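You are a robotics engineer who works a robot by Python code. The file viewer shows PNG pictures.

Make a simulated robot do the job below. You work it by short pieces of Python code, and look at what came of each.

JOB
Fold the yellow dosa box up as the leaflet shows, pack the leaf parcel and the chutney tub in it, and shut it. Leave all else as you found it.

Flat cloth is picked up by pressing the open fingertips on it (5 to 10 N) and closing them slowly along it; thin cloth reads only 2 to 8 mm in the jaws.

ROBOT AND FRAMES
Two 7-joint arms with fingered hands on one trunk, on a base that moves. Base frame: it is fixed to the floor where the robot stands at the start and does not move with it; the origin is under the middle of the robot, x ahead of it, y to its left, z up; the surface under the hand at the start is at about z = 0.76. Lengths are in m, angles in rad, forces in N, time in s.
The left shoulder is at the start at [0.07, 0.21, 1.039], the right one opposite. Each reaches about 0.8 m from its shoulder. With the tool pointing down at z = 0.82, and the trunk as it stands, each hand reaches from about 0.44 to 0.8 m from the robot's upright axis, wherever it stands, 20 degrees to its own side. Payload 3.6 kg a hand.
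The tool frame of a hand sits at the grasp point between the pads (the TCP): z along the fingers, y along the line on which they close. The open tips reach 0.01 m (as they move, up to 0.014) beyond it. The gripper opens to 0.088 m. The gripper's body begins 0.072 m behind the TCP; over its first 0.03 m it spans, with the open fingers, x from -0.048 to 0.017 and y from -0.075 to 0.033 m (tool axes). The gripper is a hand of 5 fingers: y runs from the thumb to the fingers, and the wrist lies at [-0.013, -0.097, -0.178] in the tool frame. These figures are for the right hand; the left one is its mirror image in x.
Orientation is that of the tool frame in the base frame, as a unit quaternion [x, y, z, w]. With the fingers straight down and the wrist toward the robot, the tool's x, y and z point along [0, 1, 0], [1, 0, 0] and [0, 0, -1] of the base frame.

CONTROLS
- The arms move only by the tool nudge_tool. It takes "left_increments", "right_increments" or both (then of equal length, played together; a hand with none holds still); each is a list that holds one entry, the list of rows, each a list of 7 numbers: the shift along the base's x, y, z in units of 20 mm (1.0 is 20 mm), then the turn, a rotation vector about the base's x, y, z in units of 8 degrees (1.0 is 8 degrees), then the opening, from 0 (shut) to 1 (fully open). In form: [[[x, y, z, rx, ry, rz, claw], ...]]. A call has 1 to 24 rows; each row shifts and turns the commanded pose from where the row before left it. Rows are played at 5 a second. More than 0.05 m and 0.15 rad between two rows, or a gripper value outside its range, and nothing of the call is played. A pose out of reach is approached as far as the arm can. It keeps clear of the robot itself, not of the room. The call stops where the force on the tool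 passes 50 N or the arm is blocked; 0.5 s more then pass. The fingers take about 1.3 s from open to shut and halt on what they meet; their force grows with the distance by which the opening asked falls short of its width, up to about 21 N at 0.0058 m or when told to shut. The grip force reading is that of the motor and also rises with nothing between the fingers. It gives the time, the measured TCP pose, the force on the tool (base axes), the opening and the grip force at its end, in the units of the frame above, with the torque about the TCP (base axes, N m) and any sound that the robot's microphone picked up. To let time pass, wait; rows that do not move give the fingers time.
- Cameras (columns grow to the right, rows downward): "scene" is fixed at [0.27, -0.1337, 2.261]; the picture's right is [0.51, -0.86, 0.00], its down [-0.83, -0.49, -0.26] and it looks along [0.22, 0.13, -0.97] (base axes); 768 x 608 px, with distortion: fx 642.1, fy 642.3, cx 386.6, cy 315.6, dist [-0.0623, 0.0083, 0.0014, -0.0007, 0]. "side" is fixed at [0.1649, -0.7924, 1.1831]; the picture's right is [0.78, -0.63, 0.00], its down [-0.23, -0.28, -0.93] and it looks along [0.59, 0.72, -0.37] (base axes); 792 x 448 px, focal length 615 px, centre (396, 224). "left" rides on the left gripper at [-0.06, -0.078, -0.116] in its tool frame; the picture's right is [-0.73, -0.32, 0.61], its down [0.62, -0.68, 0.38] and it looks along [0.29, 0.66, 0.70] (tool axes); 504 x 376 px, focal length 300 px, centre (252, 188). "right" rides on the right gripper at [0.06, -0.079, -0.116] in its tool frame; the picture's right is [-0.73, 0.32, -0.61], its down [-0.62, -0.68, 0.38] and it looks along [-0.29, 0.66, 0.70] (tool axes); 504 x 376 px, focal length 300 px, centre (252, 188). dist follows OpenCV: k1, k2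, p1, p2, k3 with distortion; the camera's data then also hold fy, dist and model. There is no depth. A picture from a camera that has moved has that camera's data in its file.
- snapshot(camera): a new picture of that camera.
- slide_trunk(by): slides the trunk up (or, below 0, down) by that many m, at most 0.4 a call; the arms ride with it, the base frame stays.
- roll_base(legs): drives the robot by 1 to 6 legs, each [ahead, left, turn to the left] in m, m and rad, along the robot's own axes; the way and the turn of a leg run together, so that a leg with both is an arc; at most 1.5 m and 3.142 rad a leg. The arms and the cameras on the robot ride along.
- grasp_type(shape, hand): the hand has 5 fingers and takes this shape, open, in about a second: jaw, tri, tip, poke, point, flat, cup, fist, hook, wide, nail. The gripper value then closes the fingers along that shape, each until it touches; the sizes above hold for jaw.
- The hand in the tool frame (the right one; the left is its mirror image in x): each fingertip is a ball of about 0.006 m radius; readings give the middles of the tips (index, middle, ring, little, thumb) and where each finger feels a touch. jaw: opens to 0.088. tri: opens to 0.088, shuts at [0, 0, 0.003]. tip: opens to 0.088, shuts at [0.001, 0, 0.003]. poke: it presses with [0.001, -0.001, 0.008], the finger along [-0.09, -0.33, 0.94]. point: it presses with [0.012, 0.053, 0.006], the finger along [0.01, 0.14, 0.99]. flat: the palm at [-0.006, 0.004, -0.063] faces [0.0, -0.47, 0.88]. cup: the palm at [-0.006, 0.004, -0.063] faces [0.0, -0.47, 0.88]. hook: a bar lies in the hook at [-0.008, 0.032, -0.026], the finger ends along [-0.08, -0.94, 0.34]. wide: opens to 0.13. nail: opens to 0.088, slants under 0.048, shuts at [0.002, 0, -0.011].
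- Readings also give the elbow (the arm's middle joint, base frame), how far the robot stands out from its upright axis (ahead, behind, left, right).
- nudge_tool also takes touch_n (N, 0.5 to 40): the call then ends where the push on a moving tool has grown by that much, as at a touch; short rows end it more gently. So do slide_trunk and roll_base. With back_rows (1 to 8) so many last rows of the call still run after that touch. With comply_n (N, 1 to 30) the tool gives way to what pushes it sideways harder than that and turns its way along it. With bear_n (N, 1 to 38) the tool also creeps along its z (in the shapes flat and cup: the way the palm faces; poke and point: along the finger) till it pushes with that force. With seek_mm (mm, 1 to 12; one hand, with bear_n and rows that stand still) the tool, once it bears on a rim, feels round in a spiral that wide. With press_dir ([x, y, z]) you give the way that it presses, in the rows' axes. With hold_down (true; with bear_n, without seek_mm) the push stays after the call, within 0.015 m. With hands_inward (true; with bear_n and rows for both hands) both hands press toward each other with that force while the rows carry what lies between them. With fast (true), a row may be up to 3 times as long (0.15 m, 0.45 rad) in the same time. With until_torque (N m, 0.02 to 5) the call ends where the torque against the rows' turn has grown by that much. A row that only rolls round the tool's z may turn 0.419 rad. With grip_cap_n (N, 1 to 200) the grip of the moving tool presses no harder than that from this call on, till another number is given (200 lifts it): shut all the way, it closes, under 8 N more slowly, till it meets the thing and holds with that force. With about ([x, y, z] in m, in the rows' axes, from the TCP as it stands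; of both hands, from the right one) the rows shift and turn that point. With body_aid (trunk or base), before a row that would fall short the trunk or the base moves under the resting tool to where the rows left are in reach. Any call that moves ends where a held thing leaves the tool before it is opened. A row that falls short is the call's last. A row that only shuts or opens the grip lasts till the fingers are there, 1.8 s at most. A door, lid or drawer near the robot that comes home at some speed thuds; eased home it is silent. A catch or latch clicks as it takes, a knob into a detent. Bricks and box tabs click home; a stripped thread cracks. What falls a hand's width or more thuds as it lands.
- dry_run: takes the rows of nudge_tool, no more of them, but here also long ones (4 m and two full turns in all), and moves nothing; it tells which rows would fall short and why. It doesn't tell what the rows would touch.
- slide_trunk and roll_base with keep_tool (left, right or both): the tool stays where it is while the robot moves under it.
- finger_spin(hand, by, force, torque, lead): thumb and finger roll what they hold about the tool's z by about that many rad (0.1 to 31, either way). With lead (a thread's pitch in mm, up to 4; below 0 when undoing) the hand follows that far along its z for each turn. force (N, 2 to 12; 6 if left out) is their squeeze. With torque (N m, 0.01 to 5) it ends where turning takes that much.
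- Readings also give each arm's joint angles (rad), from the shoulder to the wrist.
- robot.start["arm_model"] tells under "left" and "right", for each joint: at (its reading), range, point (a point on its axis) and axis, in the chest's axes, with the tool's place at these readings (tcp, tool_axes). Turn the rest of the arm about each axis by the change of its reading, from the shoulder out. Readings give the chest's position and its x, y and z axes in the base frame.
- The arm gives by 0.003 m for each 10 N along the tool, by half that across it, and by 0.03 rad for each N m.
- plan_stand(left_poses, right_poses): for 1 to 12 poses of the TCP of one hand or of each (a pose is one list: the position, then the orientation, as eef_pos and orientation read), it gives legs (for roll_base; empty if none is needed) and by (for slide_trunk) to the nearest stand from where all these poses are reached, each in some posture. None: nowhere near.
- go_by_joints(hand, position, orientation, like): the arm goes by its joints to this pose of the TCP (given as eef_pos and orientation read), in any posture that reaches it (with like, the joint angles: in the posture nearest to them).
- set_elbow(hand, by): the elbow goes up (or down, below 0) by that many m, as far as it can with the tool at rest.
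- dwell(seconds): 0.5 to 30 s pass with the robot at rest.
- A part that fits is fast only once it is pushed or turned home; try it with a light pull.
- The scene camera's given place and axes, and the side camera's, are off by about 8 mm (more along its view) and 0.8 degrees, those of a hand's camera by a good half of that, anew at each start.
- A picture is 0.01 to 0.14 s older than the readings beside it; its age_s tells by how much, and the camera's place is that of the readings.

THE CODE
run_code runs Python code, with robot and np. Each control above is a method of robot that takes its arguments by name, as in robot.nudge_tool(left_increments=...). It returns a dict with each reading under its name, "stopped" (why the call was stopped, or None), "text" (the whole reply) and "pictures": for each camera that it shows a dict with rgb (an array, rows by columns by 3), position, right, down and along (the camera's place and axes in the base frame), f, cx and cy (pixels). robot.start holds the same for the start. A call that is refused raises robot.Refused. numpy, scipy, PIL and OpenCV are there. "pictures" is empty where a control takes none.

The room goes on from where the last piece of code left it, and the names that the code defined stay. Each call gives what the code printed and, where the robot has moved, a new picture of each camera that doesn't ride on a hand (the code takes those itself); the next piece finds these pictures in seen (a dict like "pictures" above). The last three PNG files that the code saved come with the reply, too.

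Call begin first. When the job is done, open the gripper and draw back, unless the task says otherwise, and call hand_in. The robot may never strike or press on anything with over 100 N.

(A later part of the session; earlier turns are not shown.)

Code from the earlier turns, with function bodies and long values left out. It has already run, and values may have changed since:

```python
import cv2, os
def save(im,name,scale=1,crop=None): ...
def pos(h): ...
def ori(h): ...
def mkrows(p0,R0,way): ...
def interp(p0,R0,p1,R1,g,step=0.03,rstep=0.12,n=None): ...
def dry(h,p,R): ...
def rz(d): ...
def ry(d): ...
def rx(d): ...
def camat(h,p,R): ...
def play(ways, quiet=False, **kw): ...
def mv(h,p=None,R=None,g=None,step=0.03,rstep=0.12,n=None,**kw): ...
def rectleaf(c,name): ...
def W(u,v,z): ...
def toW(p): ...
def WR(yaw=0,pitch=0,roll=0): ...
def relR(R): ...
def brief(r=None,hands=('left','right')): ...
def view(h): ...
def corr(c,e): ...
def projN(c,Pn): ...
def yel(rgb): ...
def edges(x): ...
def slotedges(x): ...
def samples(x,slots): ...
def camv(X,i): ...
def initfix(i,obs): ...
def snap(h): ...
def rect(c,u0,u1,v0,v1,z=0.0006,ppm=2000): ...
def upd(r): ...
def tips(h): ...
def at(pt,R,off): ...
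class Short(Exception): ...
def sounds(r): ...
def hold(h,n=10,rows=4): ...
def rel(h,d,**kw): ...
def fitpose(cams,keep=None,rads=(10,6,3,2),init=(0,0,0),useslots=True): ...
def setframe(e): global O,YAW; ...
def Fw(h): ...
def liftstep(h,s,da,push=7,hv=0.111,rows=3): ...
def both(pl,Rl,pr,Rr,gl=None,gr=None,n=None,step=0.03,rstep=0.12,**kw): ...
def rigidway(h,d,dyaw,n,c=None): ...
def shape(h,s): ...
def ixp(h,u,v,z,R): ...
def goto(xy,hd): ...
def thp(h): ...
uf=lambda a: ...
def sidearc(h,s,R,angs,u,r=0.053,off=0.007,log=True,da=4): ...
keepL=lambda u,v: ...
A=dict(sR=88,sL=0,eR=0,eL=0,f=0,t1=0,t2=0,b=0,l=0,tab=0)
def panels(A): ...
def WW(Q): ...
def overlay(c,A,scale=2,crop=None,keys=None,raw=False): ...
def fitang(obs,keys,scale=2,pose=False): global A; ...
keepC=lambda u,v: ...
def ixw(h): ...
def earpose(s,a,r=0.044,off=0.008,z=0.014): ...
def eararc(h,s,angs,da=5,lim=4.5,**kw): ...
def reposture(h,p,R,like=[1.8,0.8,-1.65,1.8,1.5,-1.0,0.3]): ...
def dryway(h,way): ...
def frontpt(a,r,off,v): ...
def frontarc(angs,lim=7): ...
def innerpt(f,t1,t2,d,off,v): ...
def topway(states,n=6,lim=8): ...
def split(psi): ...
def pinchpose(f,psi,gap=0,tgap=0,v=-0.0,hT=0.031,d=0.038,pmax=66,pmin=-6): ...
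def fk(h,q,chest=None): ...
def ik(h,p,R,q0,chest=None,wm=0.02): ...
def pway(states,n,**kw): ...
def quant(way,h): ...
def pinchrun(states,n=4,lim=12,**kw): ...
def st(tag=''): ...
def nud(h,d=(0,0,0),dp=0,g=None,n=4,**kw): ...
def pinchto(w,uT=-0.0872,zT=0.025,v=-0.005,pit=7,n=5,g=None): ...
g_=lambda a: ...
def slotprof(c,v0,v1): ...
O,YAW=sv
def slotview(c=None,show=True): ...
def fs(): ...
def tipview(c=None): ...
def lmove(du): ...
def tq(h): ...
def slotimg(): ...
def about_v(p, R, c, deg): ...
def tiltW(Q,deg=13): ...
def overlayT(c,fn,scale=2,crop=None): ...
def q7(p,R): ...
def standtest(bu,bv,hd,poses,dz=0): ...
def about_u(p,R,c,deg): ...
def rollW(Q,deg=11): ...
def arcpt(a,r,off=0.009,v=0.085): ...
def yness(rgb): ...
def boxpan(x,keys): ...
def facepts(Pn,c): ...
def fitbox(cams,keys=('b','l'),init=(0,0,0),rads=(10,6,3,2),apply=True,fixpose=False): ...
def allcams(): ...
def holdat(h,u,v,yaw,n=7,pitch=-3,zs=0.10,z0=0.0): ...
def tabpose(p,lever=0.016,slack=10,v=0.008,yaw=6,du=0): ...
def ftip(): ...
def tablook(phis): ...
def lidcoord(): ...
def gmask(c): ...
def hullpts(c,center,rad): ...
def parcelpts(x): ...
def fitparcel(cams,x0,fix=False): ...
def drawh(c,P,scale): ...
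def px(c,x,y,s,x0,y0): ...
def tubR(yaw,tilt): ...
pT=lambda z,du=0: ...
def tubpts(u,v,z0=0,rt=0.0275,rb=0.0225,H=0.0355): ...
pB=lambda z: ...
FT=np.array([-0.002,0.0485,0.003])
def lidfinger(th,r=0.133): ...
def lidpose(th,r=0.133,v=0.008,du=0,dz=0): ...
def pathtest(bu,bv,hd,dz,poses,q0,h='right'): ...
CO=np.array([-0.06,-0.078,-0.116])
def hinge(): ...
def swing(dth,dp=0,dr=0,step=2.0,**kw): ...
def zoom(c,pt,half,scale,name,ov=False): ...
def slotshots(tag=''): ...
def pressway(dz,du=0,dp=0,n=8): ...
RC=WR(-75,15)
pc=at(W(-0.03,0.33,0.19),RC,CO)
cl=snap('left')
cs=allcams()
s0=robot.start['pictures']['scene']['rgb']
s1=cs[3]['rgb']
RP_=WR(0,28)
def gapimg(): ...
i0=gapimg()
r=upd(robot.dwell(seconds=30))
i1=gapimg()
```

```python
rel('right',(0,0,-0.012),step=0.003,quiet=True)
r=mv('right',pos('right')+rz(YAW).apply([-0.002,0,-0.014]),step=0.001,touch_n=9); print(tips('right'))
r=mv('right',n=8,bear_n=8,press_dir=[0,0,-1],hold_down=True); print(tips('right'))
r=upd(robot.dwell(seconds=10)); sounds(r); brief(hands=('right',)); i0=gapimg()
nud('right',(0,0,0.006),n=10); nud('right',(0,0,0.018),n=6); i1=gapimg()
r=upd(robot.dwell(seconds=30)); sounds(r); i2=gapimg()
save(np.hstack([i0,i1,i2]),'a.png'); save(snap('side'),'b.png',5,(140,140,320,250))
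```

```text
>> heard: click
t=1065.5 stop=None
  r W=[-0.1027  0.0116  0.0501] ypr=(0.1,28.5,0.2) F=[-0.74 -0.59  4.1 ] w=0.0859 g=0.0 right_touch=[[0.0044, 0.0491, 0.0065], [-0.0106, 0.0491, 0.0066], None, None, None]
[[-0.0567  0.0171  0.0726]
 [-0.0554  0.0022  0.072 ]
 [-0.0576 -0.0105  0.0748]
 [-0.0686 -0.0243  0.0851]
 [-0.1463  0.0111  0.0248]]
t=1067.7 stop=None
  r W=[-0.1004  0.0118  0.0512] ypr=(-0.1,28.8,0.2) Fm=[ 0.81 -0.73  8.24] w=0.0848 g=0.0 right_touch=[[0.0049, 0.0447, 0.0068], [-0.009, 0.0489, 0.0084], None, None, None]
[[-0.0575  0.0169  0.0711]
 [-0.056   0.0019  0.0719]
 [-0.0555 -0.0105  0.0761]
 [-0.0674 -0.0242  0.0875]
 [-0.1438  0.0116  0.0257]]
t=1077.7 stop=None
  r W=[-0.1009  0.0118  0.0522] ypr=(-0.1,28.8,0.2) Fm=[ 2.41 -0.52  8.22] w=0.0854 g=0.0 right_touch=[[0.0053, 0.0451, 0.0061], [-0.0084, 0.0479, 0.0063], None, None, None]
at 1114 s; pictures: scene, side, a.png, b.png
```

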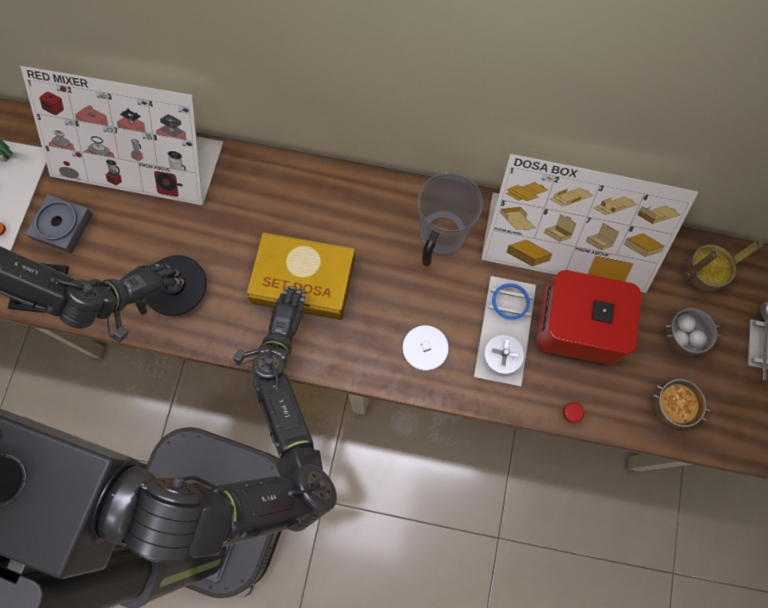

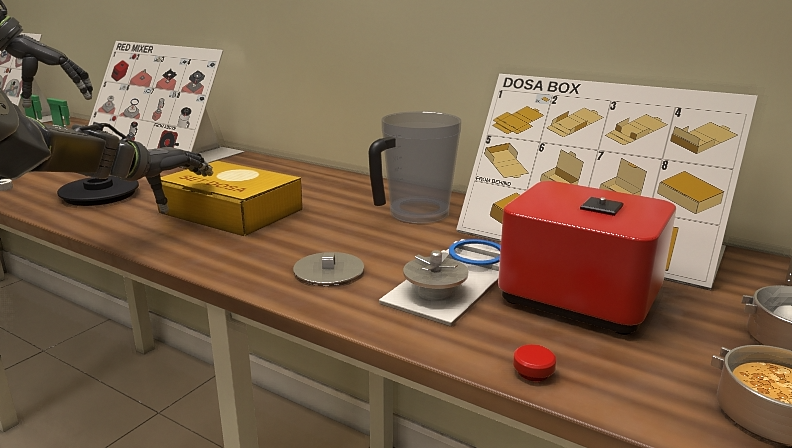

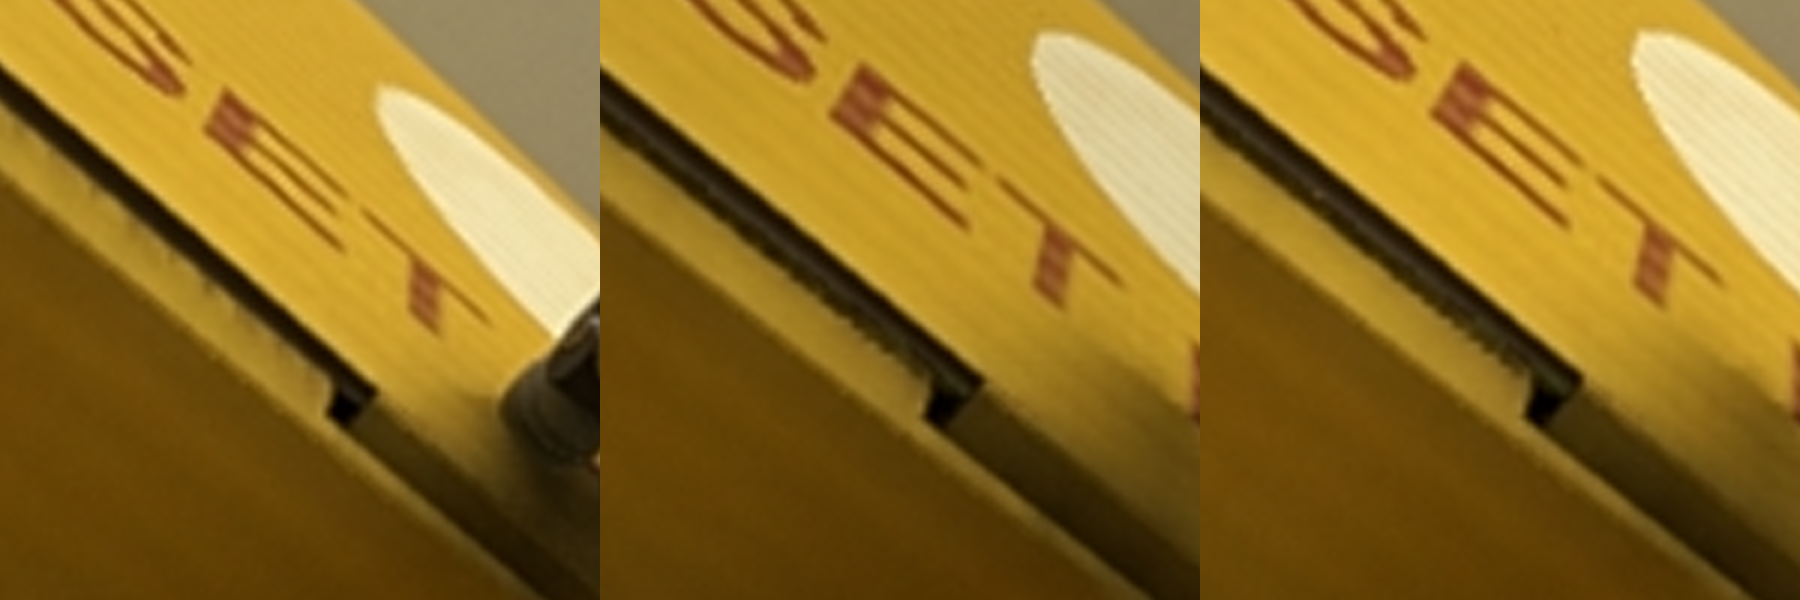

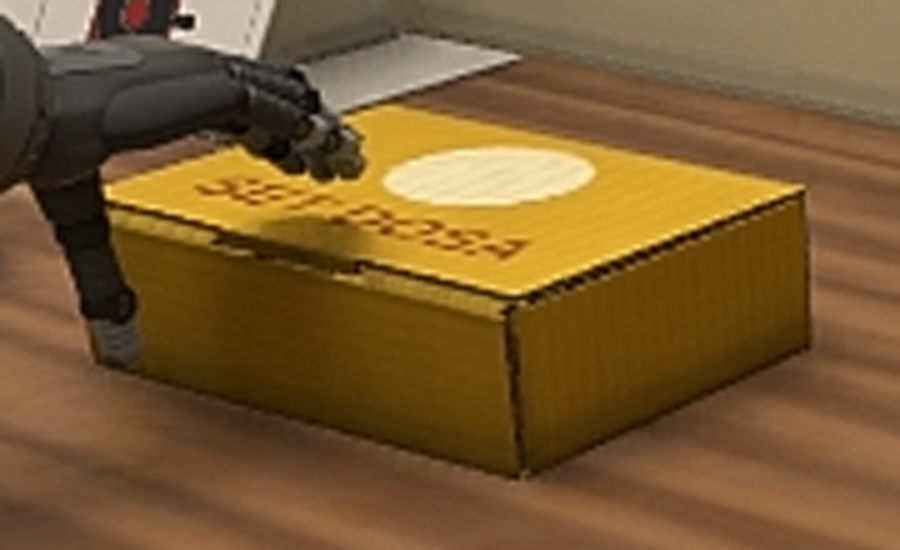

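```python
nud('right',(-0.02,0,0.05),n=5)
mv('right',W(-0.22,-0.10,0.2),WR(0,25),g=1,step=0.02,quiet=True)
a0=snap('side')['rgb']
for i in range(2): r=upd(robot.dwell(seconds=30)); sounds(r)
cs=allcams(); A.update(b=87,l=92); x=fitbox(cs,('b','l'),rads=(6,3,2)); brief()
cr=lambda a: cv2.resize(a[140:250,140:320],None,fx=4,fy=4,interpolation=cv2.INTER_CUBIC)
save(np.hstack([cr(a0),cr(cs[2]['rgb'])]),'a.png'); save(cs[1],'b.png',2)
```

```text
fitbox [-1.1  0.3 -0.1] {'b': np.float64(87.1), 'l': np.float64(91.7)} [165, 116, 162, 189] 0.52
frame [0.6395 0.2863 0.76  ] 19.343635848757973
t=1179.7 stop=None
  l W=[-0.16    0.2464  0.2188] ypr=(-34.9,5.0,0.1) Fm=[ 0.03 -0.    0.04] w=0.0800 g=0.1
  r W=[-0.2172 -0.1008  0.2008] ypr=(-0.0,25.0,0.3) Fm=[-0.03 -0.01 -0.01] w=0.0874 g=0.1
at 1180 s; pictures: scene, side, a.png, b.png
```

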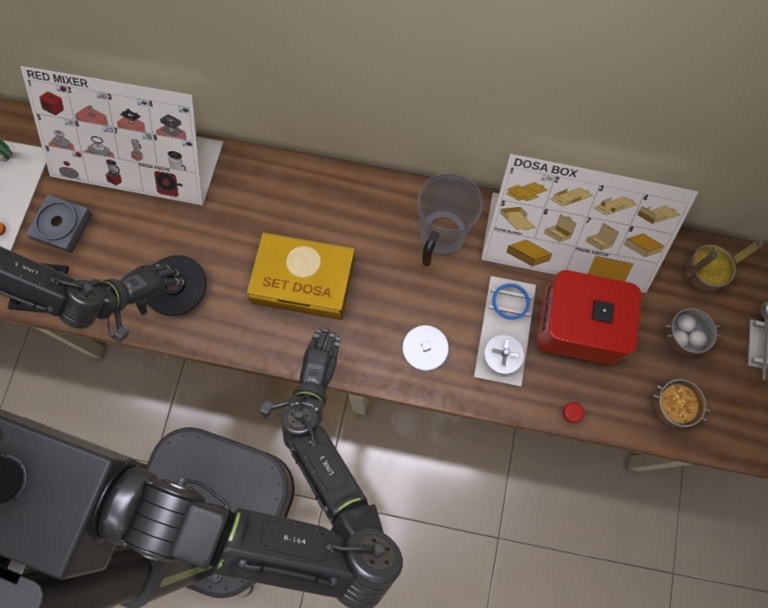

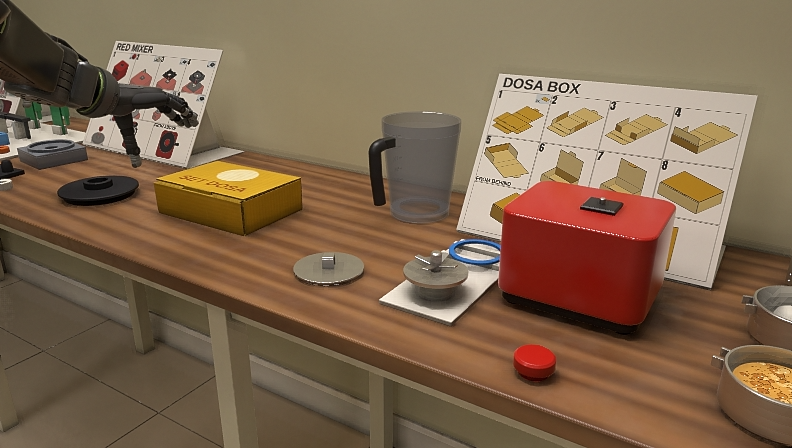

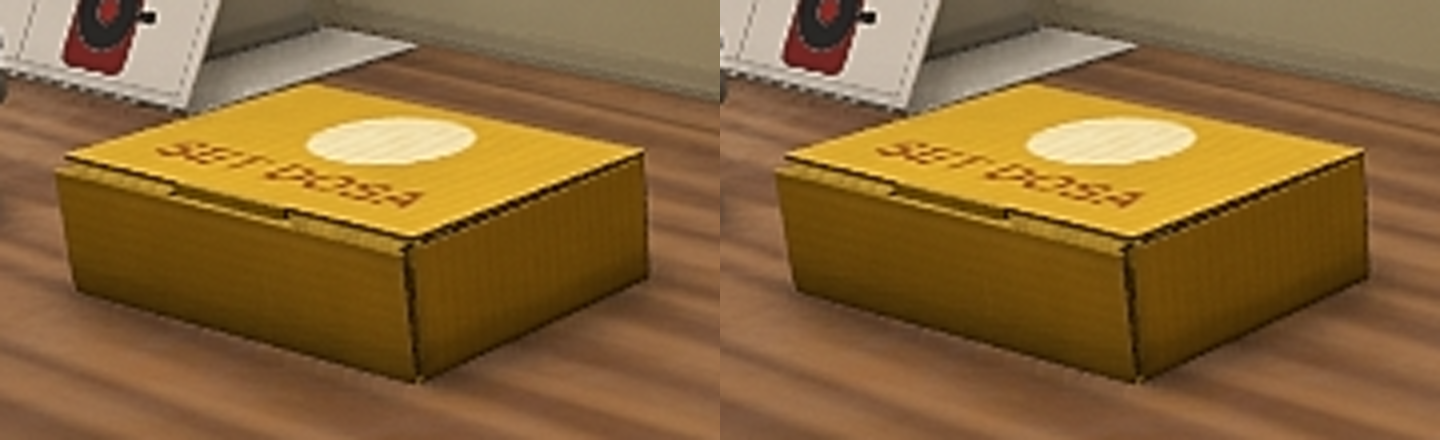

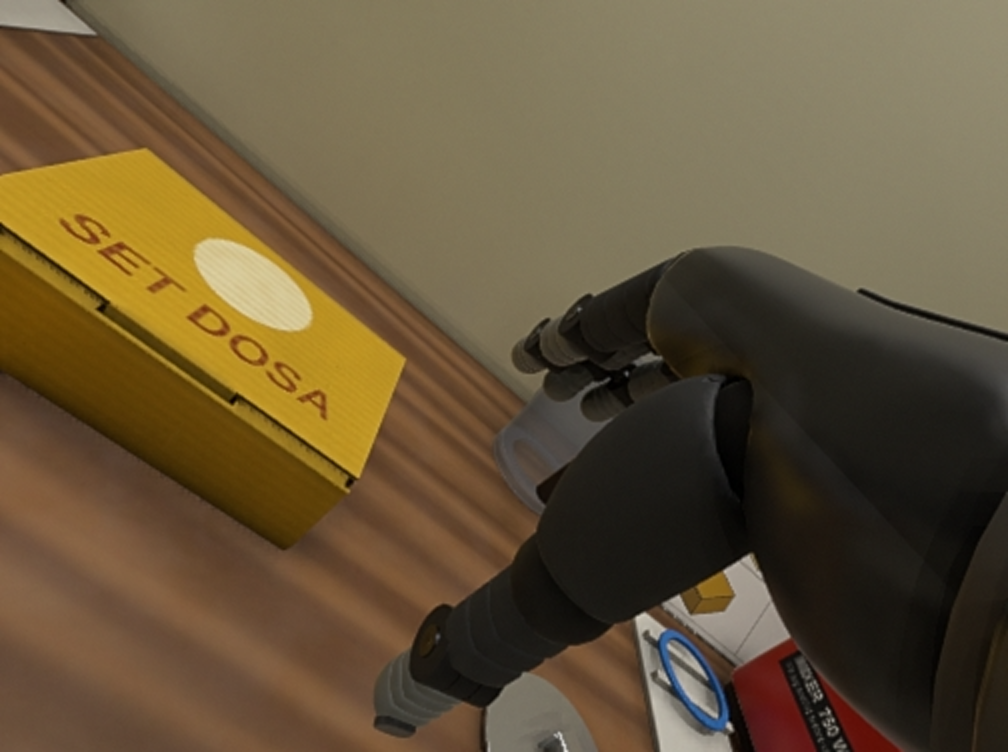

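Request:
hand_in()

```text
Handed in.
```

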